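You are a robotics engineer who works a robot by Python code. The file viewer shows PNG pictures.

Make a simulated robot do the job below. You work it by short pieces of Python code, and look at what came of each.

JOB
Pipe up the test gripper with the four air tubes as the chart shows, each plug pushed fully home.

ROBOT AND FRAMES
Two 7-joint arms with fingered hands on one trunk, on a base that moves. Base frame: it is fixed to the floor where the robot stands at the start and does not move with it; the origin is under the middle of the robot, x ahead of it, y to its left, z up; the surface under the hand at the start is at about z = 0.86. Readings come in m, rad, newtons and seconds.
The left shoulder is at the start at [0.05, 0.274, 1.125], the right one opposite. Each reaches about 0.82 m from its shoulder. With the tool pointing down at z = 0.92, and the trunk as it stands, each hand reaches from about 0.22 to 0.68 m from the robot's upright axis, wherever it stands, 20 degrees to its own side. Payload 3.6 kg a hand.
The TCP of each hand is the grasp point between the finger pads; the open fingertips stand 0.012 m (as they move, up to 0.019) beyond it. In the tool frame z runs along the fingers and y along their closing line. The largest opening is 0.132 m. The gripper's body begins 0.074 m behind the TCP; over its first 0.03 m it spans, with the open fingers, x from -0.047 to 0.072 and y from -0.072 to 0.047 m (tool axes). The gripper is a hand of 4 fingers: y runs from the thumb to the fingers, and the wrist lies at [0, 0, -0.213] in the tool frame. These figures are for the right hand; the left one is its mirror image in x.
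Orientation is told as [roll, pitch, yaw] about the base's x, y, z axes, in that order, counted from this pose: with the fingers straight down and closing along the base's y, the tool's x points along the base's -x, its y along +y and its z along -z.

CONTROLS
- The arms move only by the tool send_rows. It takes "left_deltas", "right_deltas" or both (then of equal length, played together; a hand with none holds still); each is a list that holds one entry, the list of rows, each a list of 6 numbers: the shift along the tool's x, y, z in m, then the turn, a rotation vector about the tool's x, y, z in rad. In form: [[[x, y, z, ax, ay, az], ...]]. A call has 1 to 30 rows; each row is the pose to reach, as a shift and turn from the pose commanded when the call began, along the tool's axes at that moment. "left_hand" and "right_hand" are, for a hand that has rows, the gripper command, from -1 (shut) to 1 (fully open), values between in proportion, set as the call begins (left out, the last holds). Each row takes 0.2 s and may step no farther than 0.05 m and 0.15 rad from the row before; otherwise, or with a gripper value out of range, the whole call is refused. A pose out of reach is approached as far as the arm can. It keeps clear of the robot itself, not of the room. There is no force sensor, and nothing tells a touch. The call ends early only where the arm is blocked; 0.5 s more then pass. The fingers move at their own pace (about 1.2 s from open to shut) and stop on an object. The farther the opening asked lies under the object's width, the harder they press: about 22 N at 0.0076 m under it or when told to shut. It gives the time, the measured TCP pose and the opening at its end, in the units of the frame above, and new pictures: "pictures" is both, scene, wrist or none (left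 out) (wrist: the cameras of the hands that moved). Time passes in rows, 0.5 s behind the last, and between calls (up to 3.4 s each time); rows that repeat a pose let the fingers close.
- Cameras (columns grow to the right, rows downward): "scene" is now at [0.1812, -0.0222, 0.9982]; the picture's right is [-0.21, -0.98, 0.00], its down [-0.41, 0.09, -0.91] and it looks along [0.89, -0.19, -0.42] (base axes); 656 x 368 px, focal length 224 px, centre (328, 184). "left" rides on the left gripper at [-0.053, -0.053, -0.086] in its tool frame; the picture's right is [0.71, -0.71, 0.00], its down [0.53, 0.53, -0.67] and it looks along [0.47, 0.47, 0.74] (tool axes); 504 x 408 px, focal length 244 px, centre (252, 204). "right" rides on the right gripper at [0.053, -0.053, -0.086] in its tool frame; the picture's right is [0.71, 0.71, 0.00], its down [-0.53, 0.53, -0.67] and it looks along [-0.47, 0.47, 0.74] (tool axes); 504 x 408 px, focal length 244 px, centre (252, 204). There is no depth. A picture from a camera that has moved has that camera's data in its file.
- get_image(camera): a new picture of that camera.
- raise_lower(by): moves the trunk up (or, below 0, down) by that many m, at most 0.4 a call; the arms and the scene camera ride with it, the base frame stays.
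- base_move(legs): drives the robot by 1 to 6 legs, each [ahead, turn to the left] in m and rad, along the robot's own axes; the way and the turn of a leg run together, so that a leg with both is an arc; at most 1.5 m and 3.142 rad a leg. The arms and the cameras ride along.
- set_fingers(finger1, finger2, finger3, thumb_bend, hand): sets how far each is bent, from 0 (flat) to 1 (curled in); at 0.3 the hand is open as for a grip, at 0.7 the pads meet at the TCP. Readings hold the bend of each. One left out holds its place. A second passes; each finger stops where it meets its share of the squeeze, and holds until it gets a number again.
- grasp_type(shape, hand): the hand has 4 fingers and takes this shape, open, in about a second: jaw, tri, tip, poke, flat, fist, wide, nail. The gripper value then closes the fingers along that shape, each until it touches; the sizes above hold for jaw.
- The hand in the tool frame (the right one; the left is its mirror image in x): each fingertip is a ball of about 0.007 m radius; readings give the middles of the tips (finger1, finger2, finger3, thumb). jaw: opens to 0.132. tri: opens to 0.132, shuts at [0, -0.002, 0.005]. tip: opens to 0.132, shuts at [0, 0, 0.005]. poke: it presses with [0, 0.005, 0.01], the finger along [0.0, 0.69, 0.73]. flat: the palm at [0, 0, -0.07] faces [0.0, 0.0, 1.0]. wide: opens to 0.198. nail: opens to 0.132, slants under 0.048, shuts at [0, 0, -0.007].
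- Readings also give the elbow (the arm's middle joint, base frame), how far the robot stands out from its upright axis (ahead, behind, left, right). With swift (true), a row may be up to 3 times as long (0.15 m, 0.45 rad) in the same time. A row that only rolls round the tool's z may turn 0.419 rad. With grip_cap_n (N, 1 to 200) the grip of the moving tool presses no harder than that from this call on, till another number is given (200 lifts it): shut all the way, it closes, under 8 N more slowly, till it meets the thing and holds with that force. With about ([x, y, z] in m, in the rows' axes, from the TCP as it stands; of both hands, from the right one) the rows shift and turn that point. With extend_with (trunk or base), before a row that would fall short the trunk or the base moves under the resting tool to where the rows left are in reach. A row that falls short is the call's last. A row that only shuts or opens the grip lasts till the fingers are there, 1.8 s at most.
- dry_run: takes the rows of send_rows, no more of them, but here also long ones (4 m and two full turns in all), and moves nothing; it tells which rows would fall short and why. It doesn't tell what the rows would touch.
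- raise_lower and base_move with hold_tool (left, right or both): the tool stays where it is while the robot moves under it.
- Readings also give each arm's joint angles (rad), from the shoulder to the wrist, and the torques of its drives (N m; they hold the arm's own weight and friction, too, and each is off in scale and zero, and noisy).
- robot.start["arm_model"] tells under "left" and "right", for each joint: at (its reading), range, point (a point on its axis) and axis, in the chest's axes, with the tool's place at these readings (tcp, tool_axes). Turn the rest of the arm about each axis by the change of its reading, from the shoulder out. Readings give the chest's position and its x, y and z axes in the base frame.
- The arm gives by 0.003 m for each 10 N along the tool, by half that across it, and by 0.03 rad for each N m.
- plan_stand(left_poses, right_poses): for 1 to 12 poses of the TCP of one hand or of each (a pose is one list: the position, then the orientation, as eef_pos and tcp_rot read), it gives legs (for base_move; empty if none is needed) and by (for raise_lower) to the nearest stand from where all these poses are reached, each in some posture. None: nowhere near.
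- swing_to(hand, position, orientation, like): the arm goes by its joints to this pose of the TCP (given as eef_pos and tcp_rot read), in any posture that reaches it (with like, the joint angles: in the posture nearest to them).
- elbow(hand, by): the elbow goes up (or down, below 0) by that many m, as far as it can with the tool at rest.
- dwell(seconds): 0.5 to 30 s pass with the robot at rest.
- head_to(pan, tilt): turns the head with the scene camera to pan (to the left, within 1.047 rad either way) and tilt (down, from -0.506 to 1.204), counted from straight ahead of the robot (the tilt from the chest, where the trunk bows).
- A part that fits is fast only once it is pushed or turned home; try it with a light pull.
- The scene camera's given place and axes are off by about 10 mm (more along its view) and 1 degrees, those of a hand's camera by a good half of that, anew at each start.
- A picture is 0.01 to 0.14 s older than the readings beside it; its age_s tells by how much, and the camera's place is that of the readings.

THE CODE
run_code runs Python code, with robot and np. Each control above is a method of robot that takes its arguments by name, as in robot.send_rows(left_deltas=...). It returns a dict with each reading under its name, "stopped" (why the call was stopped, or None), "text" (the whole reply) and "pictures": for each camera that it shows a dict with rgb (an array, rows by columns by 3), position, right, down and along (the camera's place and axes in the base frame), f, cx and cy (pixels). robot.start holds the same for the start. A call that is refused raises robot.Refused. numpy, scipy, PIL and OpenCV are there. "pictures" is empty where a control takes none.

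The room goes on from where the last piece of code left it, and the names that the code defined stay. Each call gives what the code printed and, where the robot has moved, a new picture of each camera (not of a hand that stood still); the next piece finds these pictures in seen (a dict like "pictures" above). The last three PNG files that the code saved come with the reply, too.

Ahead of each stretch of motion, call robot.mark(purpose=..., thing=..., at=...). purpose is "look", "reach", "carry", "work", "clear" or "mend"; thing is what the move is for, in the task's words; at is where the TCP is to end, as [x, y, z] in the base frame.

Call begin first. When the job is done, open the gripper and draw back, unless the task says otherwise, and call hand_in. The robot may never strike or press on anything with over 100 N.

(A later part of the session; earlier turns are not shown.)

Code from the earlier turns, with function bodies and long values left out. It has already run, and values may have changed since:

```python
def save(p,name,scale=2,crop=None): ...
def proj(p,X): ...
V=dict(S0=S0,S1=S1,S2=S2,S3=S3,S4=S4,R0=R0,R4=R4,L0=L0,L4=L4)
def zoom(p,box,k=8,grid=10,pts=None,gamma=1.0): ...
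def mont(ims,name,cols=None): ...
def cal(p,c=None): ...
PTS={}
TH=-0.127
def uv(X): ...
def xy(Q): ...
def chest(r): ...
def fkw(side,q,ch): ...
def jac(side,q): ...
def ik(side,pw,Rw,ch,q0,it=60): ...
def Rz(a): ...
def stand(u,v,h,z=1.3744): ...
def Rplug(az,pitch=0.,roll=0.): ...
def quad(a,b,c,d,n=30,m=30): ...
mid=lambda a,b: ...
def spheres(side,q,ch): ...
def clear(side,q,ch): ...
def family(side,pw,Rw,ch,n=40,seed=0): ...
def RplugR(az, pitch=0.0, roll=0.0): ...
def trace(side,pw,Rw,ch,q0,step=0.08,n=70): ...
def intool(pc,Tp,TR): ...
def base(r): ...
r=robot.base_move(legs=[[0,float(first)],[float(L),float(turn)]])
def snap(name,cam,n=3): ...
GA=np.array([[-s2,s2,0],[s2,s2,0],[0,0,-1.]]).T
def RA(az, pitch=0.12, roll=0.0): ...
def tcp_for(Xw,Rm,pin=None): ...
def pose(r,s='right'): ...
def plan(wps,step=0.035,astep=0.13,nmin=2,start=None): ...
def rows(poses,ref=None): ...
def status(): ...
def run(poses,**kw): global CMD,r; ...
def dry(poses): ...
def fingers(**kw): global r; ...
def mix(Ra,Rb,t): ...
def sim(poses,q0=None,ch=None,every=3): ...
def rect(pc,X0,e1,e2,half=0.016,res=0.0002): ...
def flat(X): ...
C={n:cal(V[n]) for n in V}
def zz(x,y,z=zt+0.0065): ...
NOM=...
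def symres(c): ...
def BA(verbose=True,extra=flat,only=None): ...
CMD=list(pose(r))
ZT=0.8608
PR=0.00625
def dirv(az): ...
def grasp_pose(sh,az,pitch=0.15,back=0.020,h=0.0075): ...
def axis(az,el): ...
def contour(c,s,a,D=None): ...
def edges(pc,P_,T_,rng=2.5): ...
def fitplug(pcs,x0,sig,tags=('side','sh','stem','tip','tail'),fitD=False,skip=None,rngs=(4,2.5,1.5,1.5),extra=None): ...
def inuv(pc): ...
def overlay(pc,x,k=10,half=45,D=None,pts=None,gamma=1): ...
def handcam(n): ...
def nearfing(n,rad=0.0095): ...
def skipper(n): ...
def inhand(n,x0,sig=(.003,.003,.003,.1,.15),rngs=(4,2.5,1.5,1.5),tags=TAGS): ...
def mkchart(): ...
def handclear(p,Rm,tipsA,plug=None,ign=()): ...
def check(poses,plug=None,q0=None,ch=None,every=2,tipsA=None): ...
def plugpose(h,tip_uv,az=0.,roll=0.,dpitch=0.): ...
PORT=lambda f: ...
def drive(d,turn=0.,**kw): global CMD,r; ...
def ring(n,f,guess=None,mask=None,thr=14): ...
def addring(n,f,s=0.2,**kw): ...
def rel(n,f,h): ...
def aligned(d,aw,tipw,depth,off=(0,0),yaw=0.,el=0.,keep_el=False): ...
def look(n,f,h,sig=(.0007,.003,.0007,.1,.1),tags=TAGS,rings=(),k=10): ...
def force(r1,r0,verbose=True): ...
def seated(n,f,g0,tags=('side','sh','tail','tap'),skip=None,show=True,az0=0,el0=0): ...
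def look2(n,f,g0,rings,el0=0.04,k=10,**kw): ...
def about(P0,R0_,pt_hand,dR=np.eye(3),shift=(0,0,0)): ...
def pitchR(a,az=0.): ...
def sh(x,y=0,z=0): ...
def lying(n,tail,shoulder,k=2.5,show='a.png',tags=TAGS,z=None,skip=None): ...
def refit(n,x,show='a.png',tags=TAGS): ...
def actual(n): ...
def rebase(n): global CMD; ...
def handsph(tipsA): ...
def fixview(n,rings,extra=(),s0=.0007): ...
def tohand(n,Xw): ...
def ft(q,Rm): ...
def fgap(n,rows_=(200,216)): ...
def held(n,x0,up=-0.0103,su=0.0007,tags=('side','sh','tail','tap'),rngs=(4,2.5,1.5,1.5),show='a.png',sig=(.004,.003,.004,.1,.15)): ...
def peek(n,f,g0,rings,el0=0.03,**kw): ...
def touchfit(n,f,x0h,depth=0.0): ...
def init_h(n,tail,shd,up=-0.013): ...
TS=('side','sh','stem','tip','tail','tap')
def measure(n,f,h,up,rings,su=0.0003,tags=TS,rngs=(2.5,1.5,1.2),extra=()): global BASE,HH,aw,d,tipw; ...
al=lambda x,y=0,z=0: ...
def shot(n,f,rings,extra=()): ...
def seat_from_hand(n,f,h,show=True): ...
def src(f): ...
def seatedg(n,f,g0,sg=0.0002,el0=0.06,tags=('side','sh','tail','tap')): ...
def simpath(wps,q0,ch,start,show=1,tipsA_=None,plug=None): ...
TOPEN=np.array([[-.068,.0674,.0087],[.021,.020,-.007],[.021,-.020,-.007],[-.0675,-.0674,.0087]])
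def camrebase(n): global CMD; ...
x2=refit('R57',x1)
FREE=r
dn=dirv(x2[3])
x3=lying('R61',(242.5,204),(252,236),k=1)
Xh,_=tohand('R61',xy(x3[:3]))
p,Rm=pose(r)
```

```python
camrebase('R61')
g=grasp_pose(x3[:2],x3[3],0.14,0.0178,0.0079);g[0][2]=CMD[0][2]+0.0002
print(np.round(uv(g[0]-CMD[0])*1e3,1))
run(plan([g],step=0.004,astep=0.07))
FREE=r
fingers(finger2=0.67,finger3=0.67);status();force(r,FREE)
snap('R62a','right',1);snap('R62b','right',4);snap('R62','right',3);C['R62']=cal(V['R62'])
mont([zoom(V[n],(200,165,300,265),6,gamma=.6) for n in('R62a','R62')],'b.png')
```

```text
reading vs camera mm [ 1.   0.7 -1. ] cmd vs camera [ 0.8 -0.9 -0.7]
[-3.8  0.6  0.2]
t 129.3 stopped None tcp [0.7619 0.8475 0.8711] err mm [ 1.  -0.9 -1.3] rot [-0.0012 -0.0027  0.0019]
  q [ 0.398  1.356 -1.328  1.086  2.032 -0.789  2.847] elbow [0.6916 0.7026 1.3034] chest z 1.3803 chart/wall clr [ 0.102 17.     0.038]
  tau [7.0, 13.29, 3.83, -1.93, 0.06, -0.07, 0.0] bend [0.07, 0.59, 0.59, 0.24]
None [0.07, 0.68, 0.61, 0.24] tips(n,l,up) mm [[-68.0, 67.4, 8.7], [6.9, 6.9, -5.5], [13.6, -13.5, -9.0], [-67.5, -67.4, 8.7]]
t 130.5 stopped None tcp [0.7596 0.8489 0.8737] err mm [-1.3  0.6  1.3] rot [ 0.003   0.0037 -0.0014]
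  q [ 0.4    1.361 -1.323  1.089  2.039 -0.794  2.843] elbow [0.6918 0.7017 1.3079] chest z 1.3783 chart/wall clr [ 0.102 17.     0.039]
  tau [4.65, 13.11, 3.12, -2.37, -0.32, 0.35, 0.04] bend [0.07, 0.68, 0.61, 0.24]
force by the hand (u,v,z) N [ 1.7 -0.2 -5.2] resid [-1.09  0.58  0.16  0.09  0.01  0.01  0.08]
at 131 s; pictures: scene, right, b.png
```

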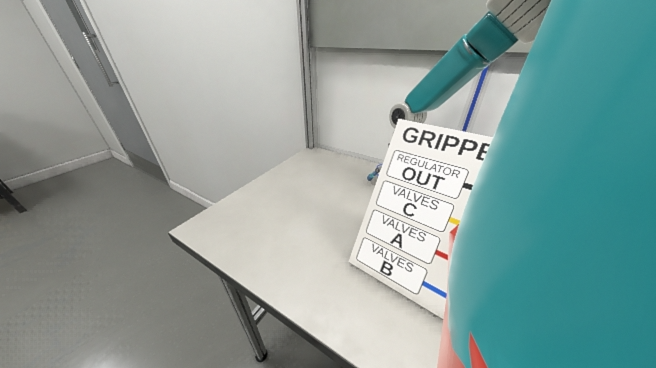

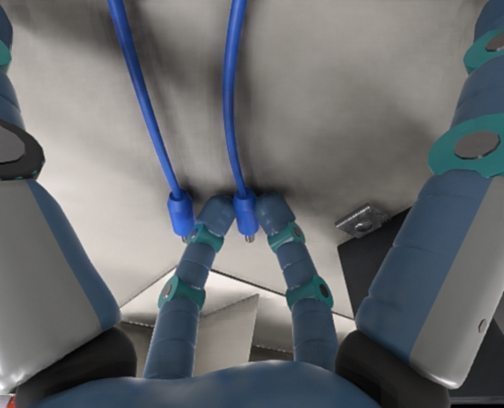

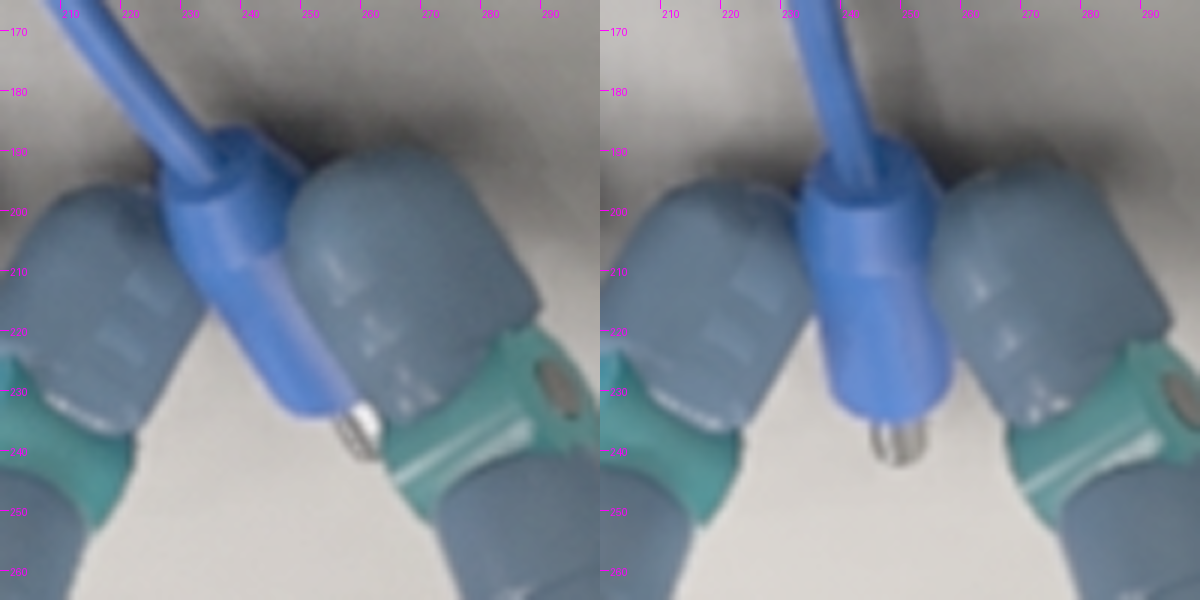

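```python
snap('R63a','right',1);snap('R63','right',4);C['R63']=cal(V['R63'])
mont([zoom(V[n],(200,165,300,265),6,gamma=.6) for n in('R63a','R63')],'b.png')
h=init_h('R63',(243,199),(248.5,235),up=-0.009);h=held('R63',h,up=-0.009,su=0.002,tags=TS)
```

```text
R63 shoulder mm [ 29.3  -0.1 -12.3] yaw,el deg [ 3.3 -8.1] tip [ 42.2   0.7 -14.2] sd [1.4 0.1 1.2 0.5 0.6] rms 0.15 tips [[6.9, 6.9, -5.5], [13.6, -13.5, -9.0]]
at 131 s; pictures: b.png, a.png
```

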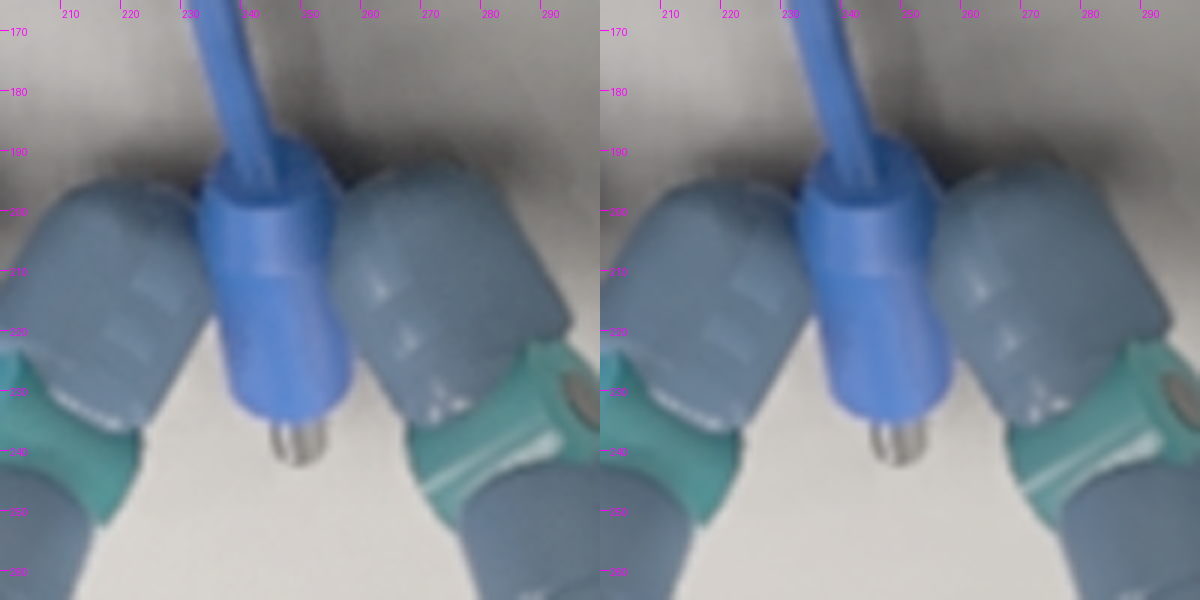

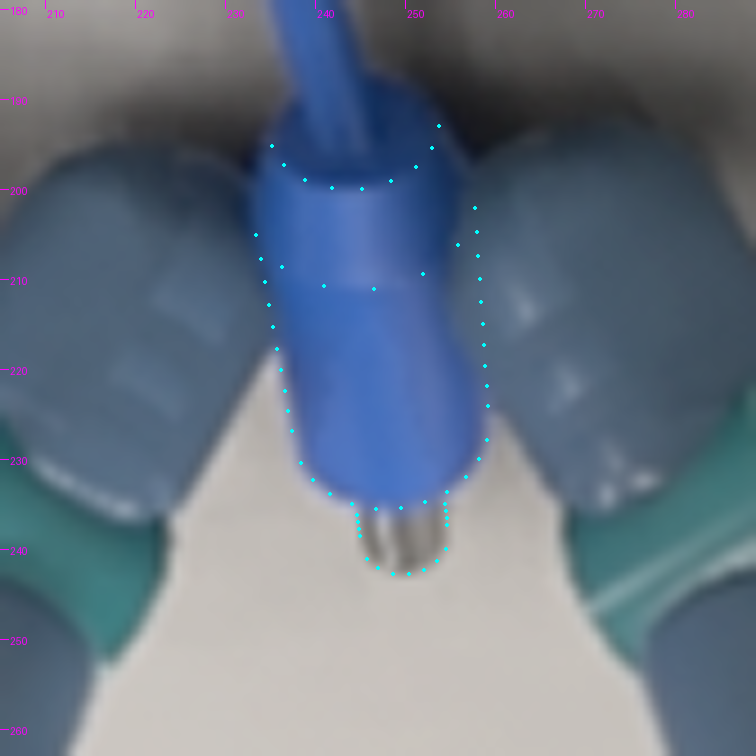

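```python
B0=[CMD[0].copy(),CMD[1].copy()]
robot.mark(purpose='carry',thing='blue tube plug to VALVES B',at=xy([0.70,0.48,0.918]).tolist())
run([sh(0,0,0.004),sh(0,0,0.010),sh(0,0,0.018),sh(0,0,0.026)])
print(np.round(np.array(r['right_fingertips'])@GA*1e3,1).tolist())
snap('R64a','right',1);snap('R64b','right',5);snap('R64','right',4);C['R64']=cal(V['R64'])
mont([zoom(V[n],(200,165,300,265),6,gamma=.6) for n in('R64a','R64')],'b.png')
h2=held('R64',h,up=-0.012,su=0.002,tags=TS)
```

```text
t 133.2 stopped None tcp [0.7608 0.8481 0.897 ] err mm [-0.  -0.3 -1.4] rot [-0.0028 -0.0003  0.0001]
  q [ 0.408  1.438 -1.323  1.187  2.018 -0.796  2.892] elbow [0.6946 0.6959 1.3267] chest z 1.3781 chart/wall clr [ 0.111 19.     0.037]
  tau [6.0, 13.81, 3.95, -1.66, 0.02, 0.04, 0.05] bend [0.07, 0.66, 0.62, 0.24]
[[-68.0, 67.4, 8.7], [9.1, 8.8, -5.6], [11.9, -12.3, -9.9], [-67.5, -67.4, 8.7]]
R64 shoulder mm [ 30.    0.8 -14. ] yaw,el deg [ 5.6 -7.9] tip [ 42.8   2.  -15.8] sd [1.4 0.1 1.2 0.6 0.7] rms 0.15 tips [[9.1, 8.8, -5.6], [11.9, -12.3, -9.9]]
at 133 s; pictures: scene, right, b.png, a.png
```

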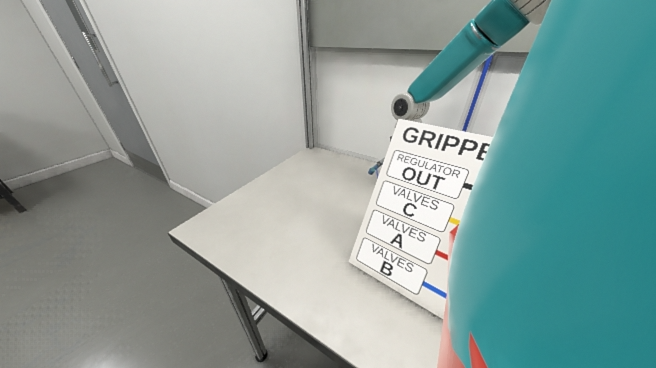

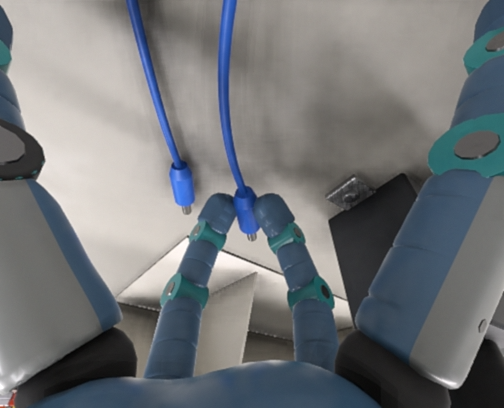

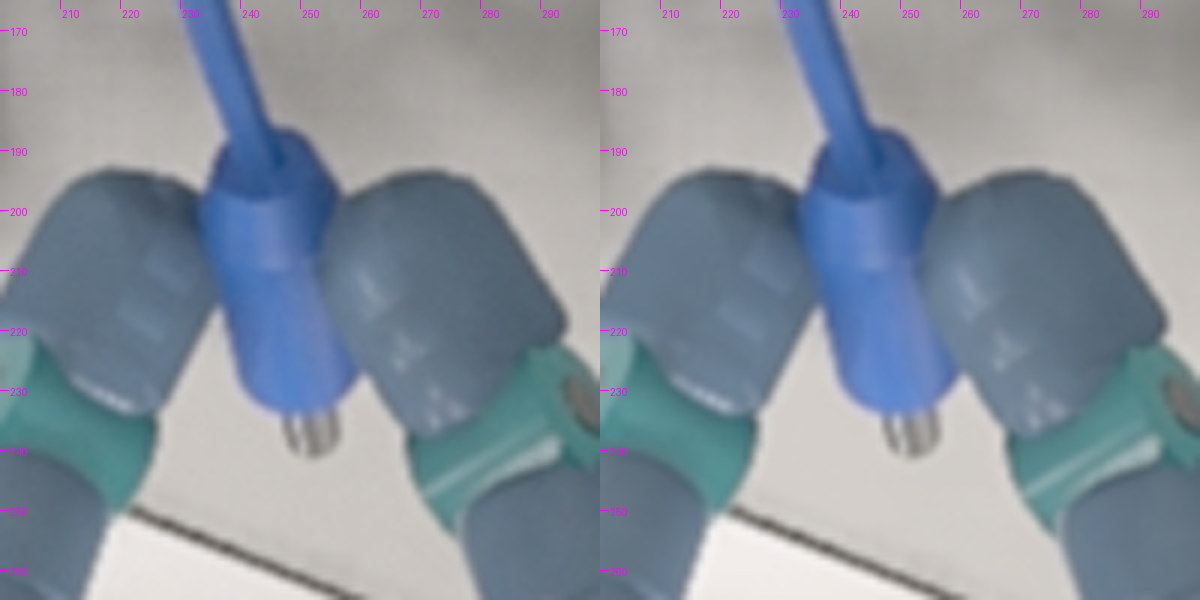

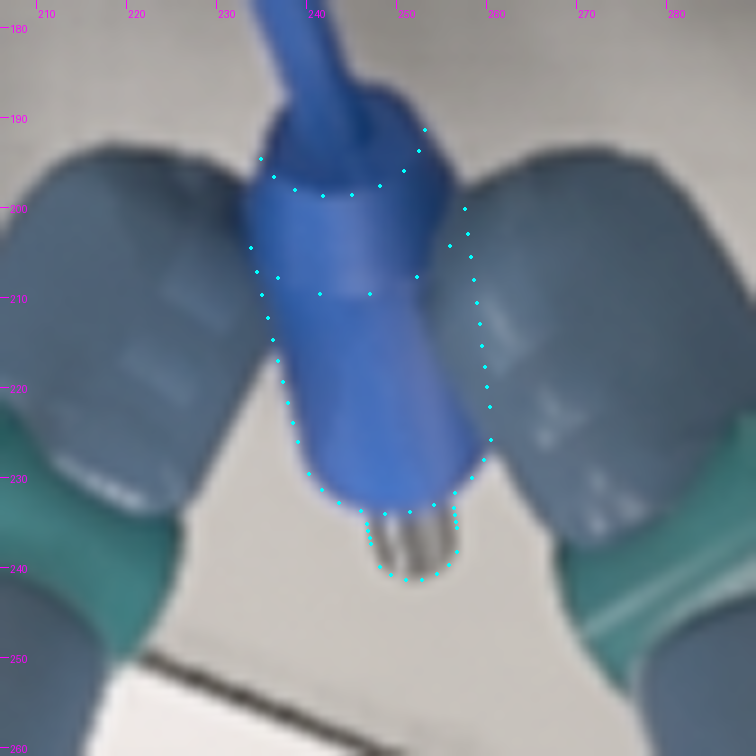

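```python
h=h2
p0=uv(CMD[0]);ch0=chest(r);q0=np.array(r['right_joint angles']);tA=np.array(r['right_fingertips'])@GA
w1=(xy([p0[0]-0.015,p0[1],0.96]),RA(np.radians(-135),0.12))
w2=(xy([0.712,0.815,1.03]),RA(np.radians(-108),0.10))
q1,ps=simpath([w1,w2],q0,ch0,tuple(CMD),plug=h)
check(ps,plug=h)
b=base(r)
for dv in np.arange(0,-0.31,-0.03):
    ch=stand(b[0]+dv*np.cos(b[2]),b[1]+dv*np.sin(b[2]),TH+b[2],1.378)
    o=fkw('right',q1,ch);print(round(dv,2),np.round(uv(o[0]),3),np.round(clear('right',q1,ch),3),handclear(o[0],o[1],tA,h)[:2])
pre=plugpose(h,PORT('B')+[-0.010,0,0],az=0.0,roll=0.0)
print(uv(pre[0]),handclear(*pre,tA,h))
mid1=(xy([0.715,0.495,1.02]),RA(np.radians(-55),0.08))
mid2=(xy([0.695,0.48,0.985]),mix(RA(np.radians(-55),0.08),pre[1],0.85))
q2,ps2=simpath([mid1,mid2,pre],q1,ch,(o[0],o[1]),plug=h)
check(ps2,plug=h,q0=q1,ch=ch,every=1)
```

```text
ok True n 7 q [ 0.47  1.89 -1.31  1.86  1.78 -0.79  2.68] elbow [0.7  0.65 1.46] arm 48 lim 0.09 (45.4, 'reg', 'k1')
0  [ 0.43  1.5  -1.33  1.29  1.98 -0.8   2.91] [0.7  0.69 1.35] arm 111(21) [(42.1, 'table', 'plug'), (45.4, 'reg', 'k1')]
2  [ 0.47  1.67 -1.32  1.53  1.89 -0.82  2.88] [0.7  0.68 1.4 ] arm 87(29) [(54.4, 'knob', 'k1'), (57.1, 'reg', 'plug')]
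4  [ 0.48  1.81 -1.31  1.73  1.83 -0.82  2.77] [0.7  0.66 1.44] arm 62(30) [(50.3, 'knob', 'plug'), (61.9, 'chart', 'palm')]
6  [ 0.47  1.89 -1.31  1.86  1.78 -0.79  2.68] [0.7  0.65 1.46] arm 48(30) [(48.2, 'chart', 'palm'), (48.5, 'knob', 'plug')]
0.0 [0.709 0.817 1.03 ] [ 0.045 30.     0.125] [(44.9, 'chart', 'palm'), (51.7, 'knob', 'plug')]
-0.03 [0.708 0.787 1.03 ] [ 0.047 30.     0.125] [(39.6, 'knob', 'f1'), (47.1, 'chart', 'palm')]
-0.06 [0.708 0.757 1.03 ] [ 0.049 30.     0.126] [(35.2, 'knob', 'f1'), (49.4, 'chart', 'palm')]
-0.09 [0.707 0.727 1.03 ] [ 0.052 30.     0.126] [(35.5, 'knob', 'f1'), (51.7, 'chart', 'palm')]
-0.12 [0.706 0.697 1.03 ] [ 0.054 30.     0.127] [(32.5, 'knob', 'f0'), (54.0, 'chart', 'palm')]
-0.15 [0.706 0.667 1.03 ] [ 0.056 30.     0.127] [(32.5, 'knob', 'f0'), (54.3, 'chart', 'f3')]
-0.18 [0.705 0.637 1.03 ] [ 0.059 30.     0.128] [(43.2, 'knob', 'f0'), (58.6, 'chart', 'palm')]
-0.21 [0.705 0.607 1.03 ] [ 0.061 30.     0.129] [(60.7, 'sol', 'f1'), (60.9, 'chart', 'palm')]
-0.24 [0.704 0.577 1.03 ] [ 0.063 30.     0.129] [(58.1, 'sol', 'f1'), (63.2, 'chart', 'palm')]
-0.27 [0.704 0.547 1.03 ] [ 0.065 30.     0.13 ] [(47.8, 'sol', 'f0'), (65.5, 'chart', 'palm')]
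-0.3 [0.703 0.517 1.03 ] [ 0.068 30.     0.13 ] [(45.5, 'sol', 'f0'), (67.7, 'chart', 'palm')]
[0.6869 0.482  0.9142] [(5.3, 'chart', 'cam'), (10.8, 'valves', 'plug'), (37.5, 'table', 'plug')]
ok True n 17 q [ 0.31  1.66 -1.42  1.88  0.96 -0.57  1.6 ] elbow [0.7  0.36 1.38] arm 2 lim 0.40 (5.3, 'chart', 'cam')
0  [ 0.47  1.9  -1.31  1.86  1.77 -0.79  2.61] [0.69 0.35 1.46] arm 69(30) [(45.5, 'sol', 'f0'), (69.7, 'chart', 'palm')]
1  [ 0.46  1.9  -1.32  1.86  1.76 -0.78  2.49] [0.69 0.34 1.46] arm 72(30) [(45.1, 'sol', 'f0'), (71.9, 'chart', 'palm')]
2  [ 0.46  1.91 -1.32  1.87  1.74 -0.77  2.38] [0.69 0.34 1.46] arm 73(30) [(44.5, 'sol', 'f0'), (73.0, 'valves', 'plug')]
3  [ 0.45  1.91 -1.33  1.88  1.72 -0.75  2.28] [0.69 0.34 1.46] arm 74(30) [(43.8, 'sol', 'f0'), (70.1, 'valves', 'plug')]
4  [ 0.44  1.92 -1.33  1.88  1.7  -0.74  2.17] [0.69 0.34 1.46] arm 74(30) [(43.2, 'sol', 'f0'), (60.6, 'chart', 'f3')]
5  [ 0.44  1.92 -1.34  1.89  1.68 -0.72  2.07] [0.69 0.34 1.47] arm 67(31) [(39.3, 'sol', 'plug'), (49.2, 'chart', 'f3')]
6  [ 0.43  1.92 -1.34  1.9   1.66 -0.7   1.97] [0.69 0.34 1.47] arm 59(31) [(34.8, 'sol', 'plug'), (39.8, 'chart', 'f3')]
7  [ 0.42  1.93 -1.35  1.91  1.63 -0.68  1.87] [0.69 0.34 1.47] arm 52(31) [(30.6, 'sol', 'plug'), (34.2, 'chart', 'f3')]
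8  [ 0.41  1.93 -1.35  1.93  1.59 -0.67  1.79] [0.69 0.34 1.47] arm 45(31) [(27.0, 'sol', 'plug'), (32.9, 'chart', 'f3')]
9  [ 0.41  1.93 -1.36  1.95  1.53 -0.65  1.73] [0.69 0.34 1.47] arm 37(31) [(23.8, 'sol', 'plug'), (36.2, 'chart', 'f3')]
10  [ 0.39  1.92 -1.37  1.97  1.46 -0.64  1.68] [0.69 0.34 1.46] arm 31(31) [(20.5, 'sol', 'plug'), (33.3, 'chart', 'cam')]
11  [ 0.38  1.91 -1.37  2.    1.38 -0.62  1.64] [0.69 0.34 1.46] arm 27(31) [(17.4, 'sol', 'plug'), (28.6, 'chart', 'cam')]
12  [ 0.37  1.9  -1.38  2.01  1.29 -0.61  1.6 ] [0.69 0.34 1.46] arm 23(31) [(15.4, 'sol', 'plug'), (25.4, 'chart', 'cam')]
13  [ 0.36  1.88 -1.39  2.02  1.2  -0.59  1.57] [0.69 0.34 1.45] arm 22(31) [(16.5, 'sol', 'plug'), (24.5, 'chart', 'cam')]
14  [ 0.34  1.82 -1.4   2.    1.11 -0.59  1.57] [0.69 0.35 1.43] arm 15(31) [(13.4, 'valves', 'plug'), (19.0, 'chart', 'cam')]
15  [ 0.32  1.71 -1.41  1.92  1.   -0.58  1.6 ] [0.7  0.36 1.4 ] arm 5(31) [(8.9, 'chart', 'cam'), (9.2, 'valves', 'plug')]
16  [ 0.31  1.66 -1.42  1.88  0.96 -0.57  1.6 ] [0.7  0.36 1.38] arm 2(31) [(5.3, 'chart', 'cam'), (10.8, 'valves', 'plug')]
at 133 s; pictures: none, as the robot has not moved
```

```python
run(ps)
snap('R65','right',2);C['R65']=cal(V['R65']);save(V['R65'],'b.png',2)
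h3=held('R65',h,up=-0.012,su=0.002,tags=TS)
```

```text
t 135.1 stopped None tcp [0.7127 0.8131 1.0298] err mm [ 0.7 -1.9 -0.2] rot [-0.0066  0.0038 -0.0018]
  q [ 0.438  1.894 -1.281  1.852  1.789 -0.798  2.665] elbow [0.6986 0.6456 1.4572] chest z 1.3781 chart/wall clr [ 0.05  30.     0.121]
  tau [5.32, 13.11, 4.7, -0.69, -0.04, -0.13, 0.1] bend [0.07, 0.66, 0.62, 0.24]
R65 shoulder mm [ 30.4   0.5 -13.7] yaw,el deg [ 4.9 -5.7] tip [ 43.3   1.6 -15. ] sd [1.3 0.1 1.1 0.6 0.7] rms 0.19 tips [[9.1, 8.8, -5.6], [11.9, -12.3, -9.9]]
at 135 s; pictures: scene, right, b.png, a.png
```

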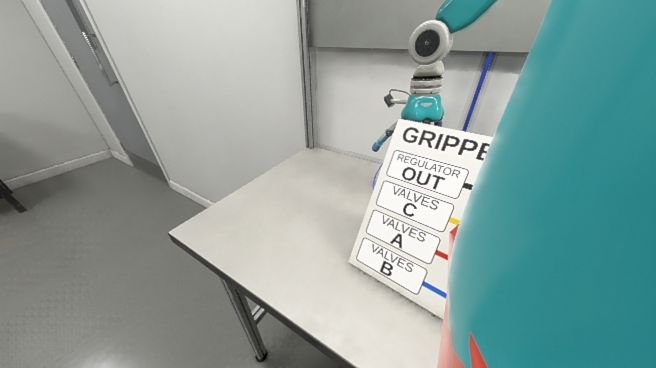

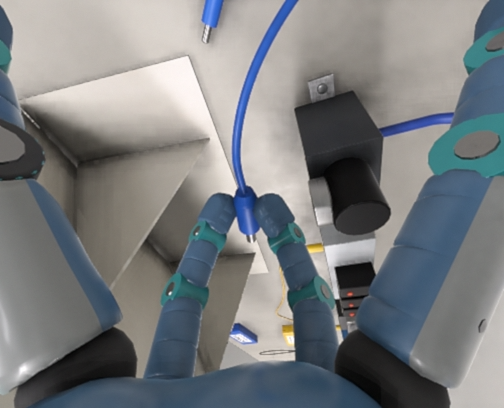

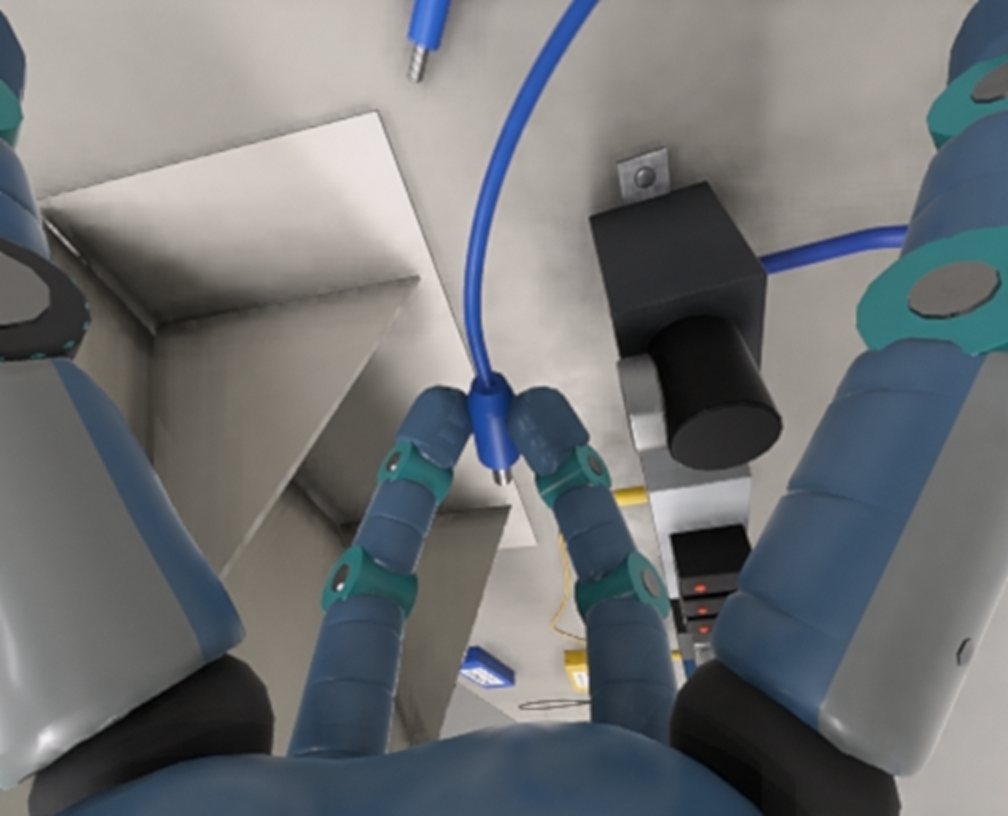

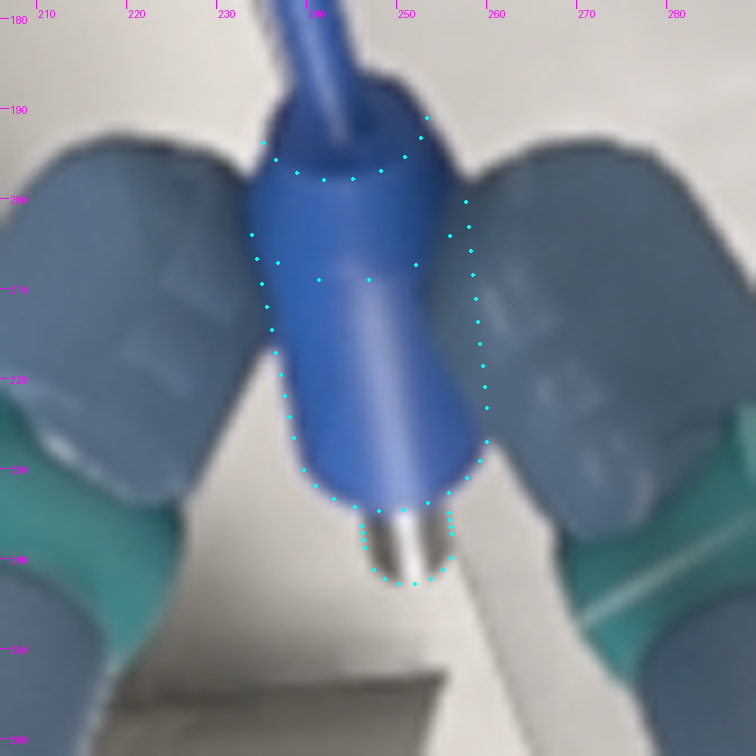

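```python
h=h3
drive(-0.30)
snap('R66','right',2);snap('R66','right',4);C['R66']=cal(V['R66']);save(V['R66'],'b.png',2)
h4=held('R66',h,up=-0.012,su=0.002,tags=TS)
```

```text
base [0.1066 0.3143 1.552 ]
t 140.9 stopped None tcp [0.7079 0.5159 1.0283] err mm [0. 0. 0.] rot [0. 0. 0.]
  q [ 0.436  1.897 -1.283  1.859  1.784 -0.785  2.672] elbow [0.6932 0.3466 1.4586] chest z 1.3789 chart/wall clr [ 0.072 30.     0.126]
  tau [5.39, 12.66, 4.48, -1.52, 0.01, -0.13, 0.09] bend [0.07, 0.66, 0.62, 0.24]
R66 shoulder mm [ 30.8   0.7 -14. ] yaw,el deg [ 5.3 -5.2] tip [ 43.7   1.9 -15.2] sd [1.3 0.1 1.1 0.6 0.7] rms 0.21 tips [[9.1, 8.8, -5.6], [11.9, -12.3, -9.9]]
at 141 s; pictures: scene, right, left, b.png, a.png
```

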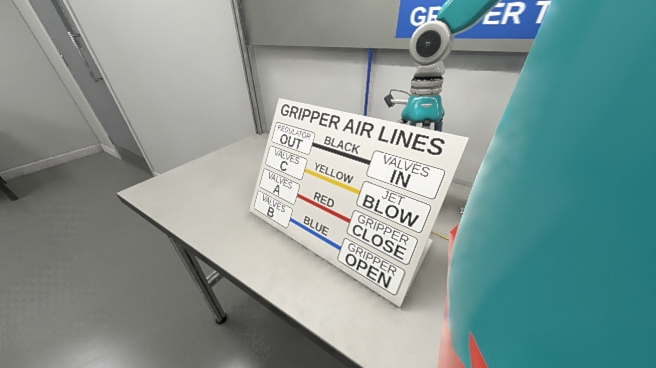

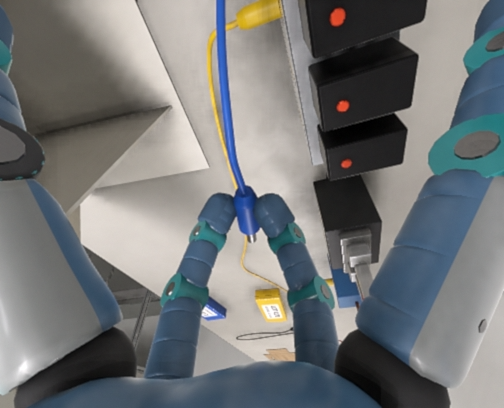

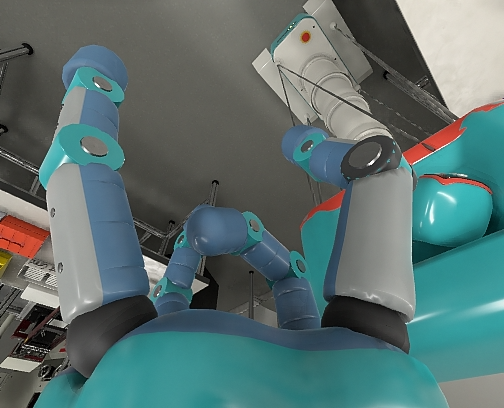

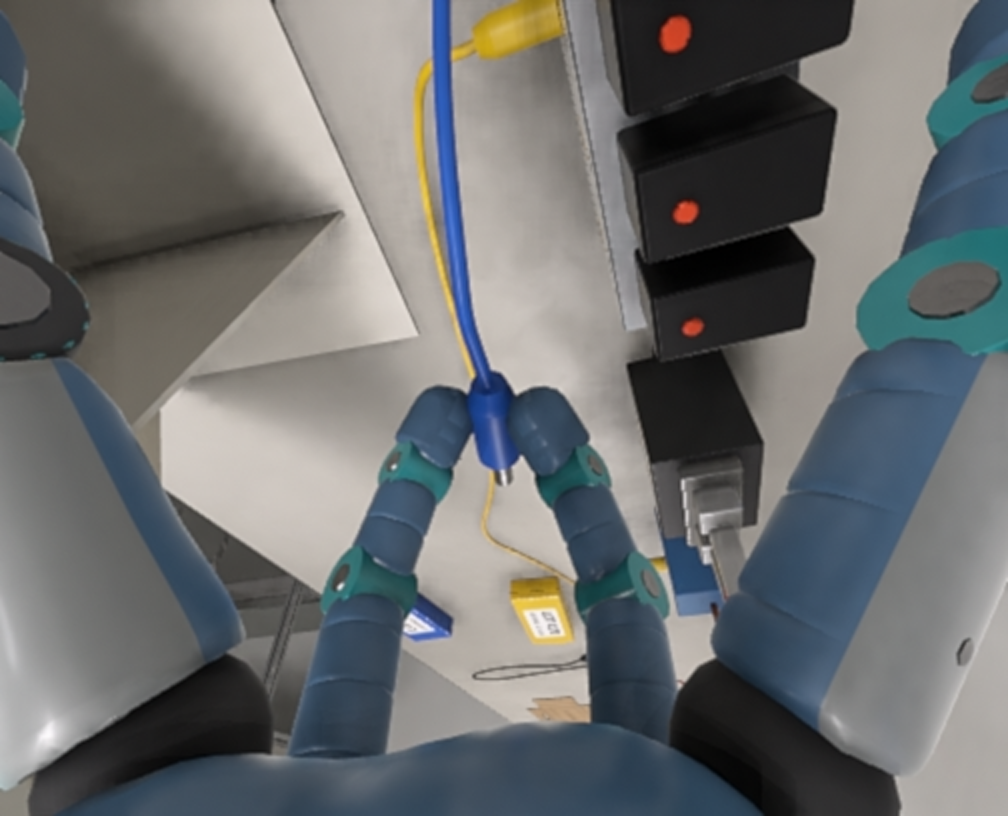

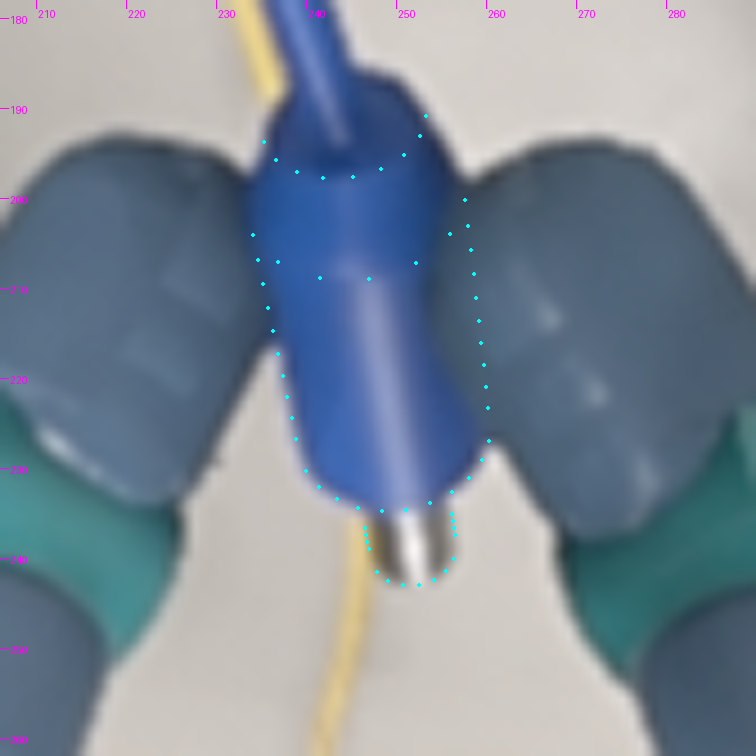

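```python
def upat(x): a=axis(*x[3:]);return (x[:3]+a*(0.011-x[0])/a[0])[2]
def tableup(n):
    rr=V[n]['r'];p,Rm=pose(rr);p2=V[n]['position']-Rm@NOM['position'];z=(p[2]+p2[2])/2;RH=Rm@GA
    return (ZT+PR-z-RH[2,0]*0.011)/RH[2,2]
for n,t,s_ in [('R52',(247,211),(248,245.5)),('R57',(249.5,211),(250,244.3)),('R61',(244,210),(254.5,243)),('R63',(243,199.7),(248.5,235.3)),('R64',(243,198.7),(250,233.7)),('R66',(243,197.7),(250,234.5))]:
    hh=held(n,init_h(n,t,s_,up=-0.010),up=-0.010,su=0.02,tags=TS,show=None,sig=(.01,.003,.01,.1,.15));print('   up %.1f table-based %.1f'%(upat(hh)*1e3,tableup(n)*1e3))
for n,t,s_ in [('R9',(247,208),(247,243)),('R10',(246,197),(247.5,238)),('R11',(246,195.5),(248,237)),('R12',(246,195.5),(248,237)),('R13',(246,195.5),(248,237)),('R26',(246.5,185),(248,231.5)),('R27',(246.5,185),(248,231.5))]:
    hh=held(n,init_h(n,t,s_,up=-0.010),up=-0.010,su=0.02,tags=TS,show=None,sig=(.01,.003,.01,.1,.15));print('   up %.1f table-based %.1f'%(upat(hh)*1e3,tableup(n)*1e3))
```

```text
R52 shoulder mm [33.5 -0.4 -8.7] yaw,el deg [-0.4 -7.6] tip [ 46.4  -0.4 -10.4] sd [0.9 0.1 0.8 0.3 0.5] rms 0.11 tips [[19.4, 19.9, -4.3], [20.0, -20.3, -4.7]]
   up -5.7 table-based -5.3
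R57 shoulder mm [ 36.    0.9 -11.5] yaw,el deg [ 0.1 -8. ] tip [ 48.9   0.9 -13.3] sd [1.  0.1 0.8 0.3 0.5] rms 0.17 tips [[19.9, 19.4, -4.9], [19.8, -19.7, -4.5]]
   up -8.0 table-based -7.0
R61 shoulder mm [ 34.7   3.6 -11.3] yaw,el deg [10.4 -7.7] tip [ 47.4   6.  -13.1] sd [1.  0.1 0.8 0.3 0.5] rms 0.14 tips [[18.0, 18.2, -6.2], [17.2, -16.5, -7.0]]
   up -8.1 table-based -6.3
R63 shoulder mm [ 30.1  -0.1 -13. ] yaw,el deg [ 3.3 -7.7] tip [ 43.    0.7 -14.8] sd [1.8 0.1 1.5 0.6 0.8] rms 0.14 tips [[6.9, 6.9, -5.5], [13.6, -13.5, -9.0]]
   up -10.4 table-based -8.9
R64 shoulder mm [ 29.8   0.8 -13.9] yaw,el deg [ 5.7 -8. ] tip [ 42.7   2.  -15.7] sd [1.9 0.1 1.7 0.6 0.8] rms 0.15 tips [[9.1, 8.8, -5.6], [11.9, -12.3, -9.9]]
   up -11.2 table-based -31.6
R66 shoulder mm [ 30.9   0.7 -14. ] yaw,el deg [ 5.3 -5.2] tip [ 43.8   1.9 -15.2] sd [1.8 0.1 1.6 0.6 0.9] rms 0.22 tips [[9.1, 8.8, -5.6], [11.9, -12.3, -9.9]]
   up -12.2 table-based -163.2
R9 shoulder mm [ 33.5   0.7 -10.7] yaw,el deg [-0.4 -9. ] tip [ 46.4   0.6 -12.7] sd [1.  0.1 0.8 0.3 0.5] rms 0.23 tips [[21.1, 21.3, -5.5], [21.4, -21.2, -5.3]]
   up -7.1 table-based -6.8
R10 shoulder mm [ 31.9  -0.3 -12.6] yaw,el deg [ 2.  -5.1] tip [ 44.9   0.2 -13.7] sd [1.9 0.1 1.6 0.5 1. ] rms 0.30 tips [[10.6, 10.6, -8.6], [12.4, -12.6, -9.0]]
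   up -10.7 table-based -10.0
R11 shoulder mm [ 31.2   0.5 -13. ] yaw,el deg [ 2.8 -4.4] tip [ 44.2   1.2 -14. ] sd [2.  0.1 1.7 0.6 1. ] rms 0.35 tips [[8.7, 8.4, -9.4], [10.9, -11.3, -11.2]]
   up -11.4 table-based -51.6
R12 shoulder mm [ 32.5   0.2 -14. ] yaw,el deg [ 2.3 -3.7] tip [ 45.4   0.7 -14.8] sd [1.9 0.1 1.6 0.6 1. ] rms 0.26 tips [[8.7, 8.4, -9.4], [10.9, -11.3, -11.2]]
   up -12.6 table-based -50.9
R13 shoulder mm [ 34.5   1.  -15.3] yaw,el deg [ 3.8 -2. ] tip [ 47.4   1.8 -15.8] sd [2.3 0.1 1.9 0.8 1.2] rms 0.24 tips [[8.7, 8.4, -9.4], [10.9, -11.3, -11.2]]
   up -14.5 table-based -49.1
R26 shoulder mm [ 24.6   0.3 -10.6] yaw,el deg [ 1.5 -0.5] tip [ 37.6   0.6 -10.7] sd [1.9 0.1 1.7 0.6 1.2] rms 0.38 tips [[11.5, 11.3, -9.3], [11.5, -11.2, -9.1]]
   up -10.5 table-based -10.2
R27 shoulder mm [ 25.    0.3 -10.5] yaw,el deg [2.  2.1] tip [ 37.9   0.7 -10. ] sd [1.7 0.1 1.5 0.6 1.2] rms 0.25 tips [[10.5, 10.7, -8.6], [11.5, -11.2, -9.1]]
   up -11.0 table-based -62.1
at 141 s; pictures: none, as the robot has not moved
```

```python
h=held('R66',h4,up=-0.0110,su=0.0003,tags=TS,show=None)
ch0=chest(r);q0=np.array(r['right_joint angles']);tA=np.array(r['right_fingertips'])@GA
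for roll in (0,0.1,0.2):
    pre=plugpose(h,PORT('B')+[-0.008,-0.007*roll,0.007],az=0.0,roll=roll);q,ok=ik('right',*pre,ch0,[.31,1.66,-1.42,1.88,.96,-.57,1.6])
    print(roll,uv(pre[0]),handclear(*pre,tA,h),np.round(q,2),np.round(clear('right',q,ch0),3))
    pu=ft(PORT('B')+[-0.047,0,0.001],RA(0,0.07,roll));print('   push start',handclear(*pu,TOPEN,None))
roll=0.12
pre=plugpose(h,PORT('B')+[-0.008,-0.001,0.007],az=0.0,roll=roll)
mid1=(xy([0.712,0.492,1.015]),RA(np.radians(-55),0.07,0.0))
mid2=(xy([0.690,0.478,0.975]),mix(RA(np.radians(-55),0.07),pre[1],0.8))
q2,ps=simpath([mid1,mid2,pre],q0,ch0,tuple(CMD),plug=h)
check(ps,plug=h,every=1);dry(ps)
```

```text
R66 shoulder mm [ 29.6   0.7 -12.9] yaw,el deg [ 5.1 -5.8] tip [ 42.5   1.9 -14.2] sd [0.4 0.1 0.3 0.5 0.3] rms 0.22 tips [[9.1, 8.8, -5.6], [11.9, -12.3, -9.9]]
0 [0.6898 0.4818 0.9214] [(8.8, 'valves', 'plug'), (11.7, 'chart', 'cam'), (33.9, 'sol', 'k1')] [ 0.32  1.69 -1.43  1.88  1.05 -0.53  1.51] [ 0.008 31.     0.134]
   push start [(12.6, 'valves', 'k1'), (17.5, 'chart', 'cam'), (25.9, 'sol', 'k1')]
0.1 [0.6898 0.4801 0.9215] [(8.8, 'valves', 'plug'), (20.0, 'chart', 'cam'), (33.9, 'sol', 'k1')] [ 0.23  1.71 -1.4   1.91  0.81 -0.42  1.73] [ 0.017 31.     0.133]
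   push start [(13.3, 'valves', 'k1'), (25.8, 'chart', 'cam'), (25.9, 'sol', 'k1')]
0.2 [0.6898 0.4784 0.9216] [(8.8, 'valves', 'plug'), (29.0, 'chart', 'cam'), (33.9, 'sol', 'k1')] [ 0.09  1.72 -1.31  1.93  0.47 -0.35  2.04] [ 0.026 31.     0.133]
   push start [(14.3, 'valves', 'k1'), (25.9, 'sol', 'k1'), (26.9, 'chart', 'f0')]
ok True n 16 q [ 0.22  1.71 -1.4   1.92  0.74 -0.4   1.79] elbow [0.7  0.35 1.4 ] arm 18 lim 0.39 (8.8, 'valves', 'plug')
0  [ 0.43  1.9  -1.29  1.86  1.77 -0.78  2.61] [0.69 0.35 1.46] arm 73(30) [(43.7, 'sol', 'f0'), (73.0, 'chart', 'palm')]
1  [ 0.42  1.91 -1.29  1.88  1.75 -0.76  2.51] [0.69 0.35 1.46] arm 73(30) [(43.2, 'sol', 'f0'), (72.9, 'chart', 'palm')]
2  [ 0.42  1.91 -1.3   1.89  1.73 -0.75  2.4 ] [0.69 0.35 1.46] arm 73(30) [(42.3, 'sol', 'f0'), (71.9, 'valves', 'plug')]
3  [ 0.41  1.92 -1.3   1.9   1.7  -0.73  2.3 ] [0.69 0.34 1.47] arm 73(30) [(41.1, 'sol', 'f0'), (68.9, 'chart', 'f3')]
4  [ 0.4   1.92 -1.31  1.91  1.68 -0.71  2.2 ] [0.69 0.34 1.47] arm 72(30) [(39.8, 'sol', 'f0'), (55.8, 'chart', 'f3')]
5  [ 0.39  1.92 -1.31  1.92  1.65 -0.69  2.1 ] [0.69 0.34 1.47] arm 65(31) [(38.7, 'sol', 'f0'), (44.0, 'chart', 'f3')]
6  [ 0.38  1.92 -1.32  1.93  1.63 -0.67  2.  ] [0.69 0.34 1.47] arm 57(31) [(34.1, 'sol', 'plug'), (34.7, 'chart', 'f3')]
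7  [ 0.38  1.93 -1.33  1.94  1.6  -0.64  1.9 ] [0.69 0.34 1.47] arm 50(31) [(29.1, 'sol', 'plug'), (29.9, 'chart', 'f3')]
8  [ 0.36  1.93 -1.34  1.96  1.53 -0.61  1.84] [0.69 0.34 1.47] arm 43(31) [(24.9, 'sol', 'plug'), (29.5, 'chart', 'f3')]
9  [ 0.35  1.93 -1.35  1.99  1.44 -0.57  1.81] [0.69 0.34 1.47] arm 35(31) [(22.2, 'sol', 'plug'), (33.7, 'chart', 'f3')]
10  [ 0.33  1.93 -1.36  2.02  1.33 -0.53  1.79] [0.69 0.34 1.47] arm 28(31) [(20.8, 'sol', 'plug'), (29.9, 'chart', 'cam')]
11  [ 0.31  1.92 -1.37  2.05  1.21 -0.5   1.79] [0.69 0.34 1.46] arm 23(31) [(21.2, 'sol', 'plug'), (25.2, 'chart', 'cam')]
12  [ 0.29  1.9  -1.38  2.05  1.08 -0.47  1.79] [0.69 0.34 1.46] arm 22(31) [(23.1, 'sol', 'plug'), (24.0, 'chart', 'cam')]
13  [ 0.27  1.86 -1.39  2.04  0.96 -0.44  1.77] [0.7  0.34 1.45] arm 21(31) [(17.5, 'valves', 'plug'), (23.1, 'sol', 'plug')]
14  [ 0.24  1.77 -1.4   1.96  0.81 -0.41  1.79] [0.7  0.35 1.42] arm 19(31) [(8.9, 'valves', 'plug'), (22.3, 'chart', 'cam')]
15  [ 0.22  1.71 -1.4   1.92  0.74 -0.4   1.79] [0.7  0.35 1.4 ] arm 18(31) [(8.8, 'valves', 'plug'), (21.9, 'chart', 'cam')]
every row is in reach
right fingertips at the last pose, as now bent (base frame): [[0.692, 0.466, 0.934], [0.756, 0.395, 0.918], [0.754, 0.374, 0.911], [0.664, 0.336, 0.916]]
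at 141 s; pictures: scene
```

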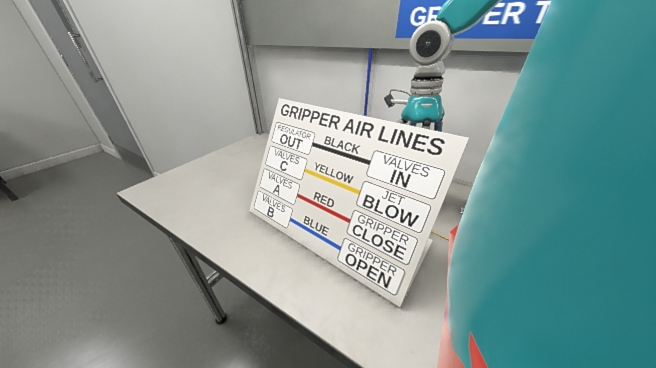

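```python
pre=plugpose(h,PORT('B')+[-0.010,-0.001,0.0085],az=0.0,roll=roll)
mid2=(xy([0.688,0.477,0.975]),mix(RA(np.radians(-55),0.07),pre[1],0.8))
ps=plan([mid1,mid2,pre])
robot.mark(purpose='carry',thing='blue tube plug to VALVES B',at=pre[0].tolist())
run(ps);FREE=r
snap('R67','right',2);snap('R67','right',4);C['R67']=cal(V['R67']);save(V['R67'],'b.png',2)
c=proj(C['R67'],PTS['B']);zoom(V['R67'],(c[0]-80,c[1]-62,c[0]+100,c[1]+42),7,pts=proj(C['R67'],[PTS['B'],PTS['A'],PTS['C']]),gamma=.7).save('a.png')
```

```text
t 145.1 stopped None tcp [0.6854 0.4767 0.9234] err mm [-2.3 -2.9  0.4] rot [ 0.0027 -0.0032  0.0032]
  q [ 0.185  1.721 -1.354  1.936  0.74  -0.415  1.789] elbow [0.6986 0.3427 1.4022] chest z 1.3776 chart/wall clr [ 0.019 31.     0.134]
  tau [3.18, 12.05, 3.1, -0.31, -0.13, 0.01, 0.11] bend [0.07, 0.66, 0.62, 0.24]
at 145 s; pictures: scene, right, b.png, a.png
```

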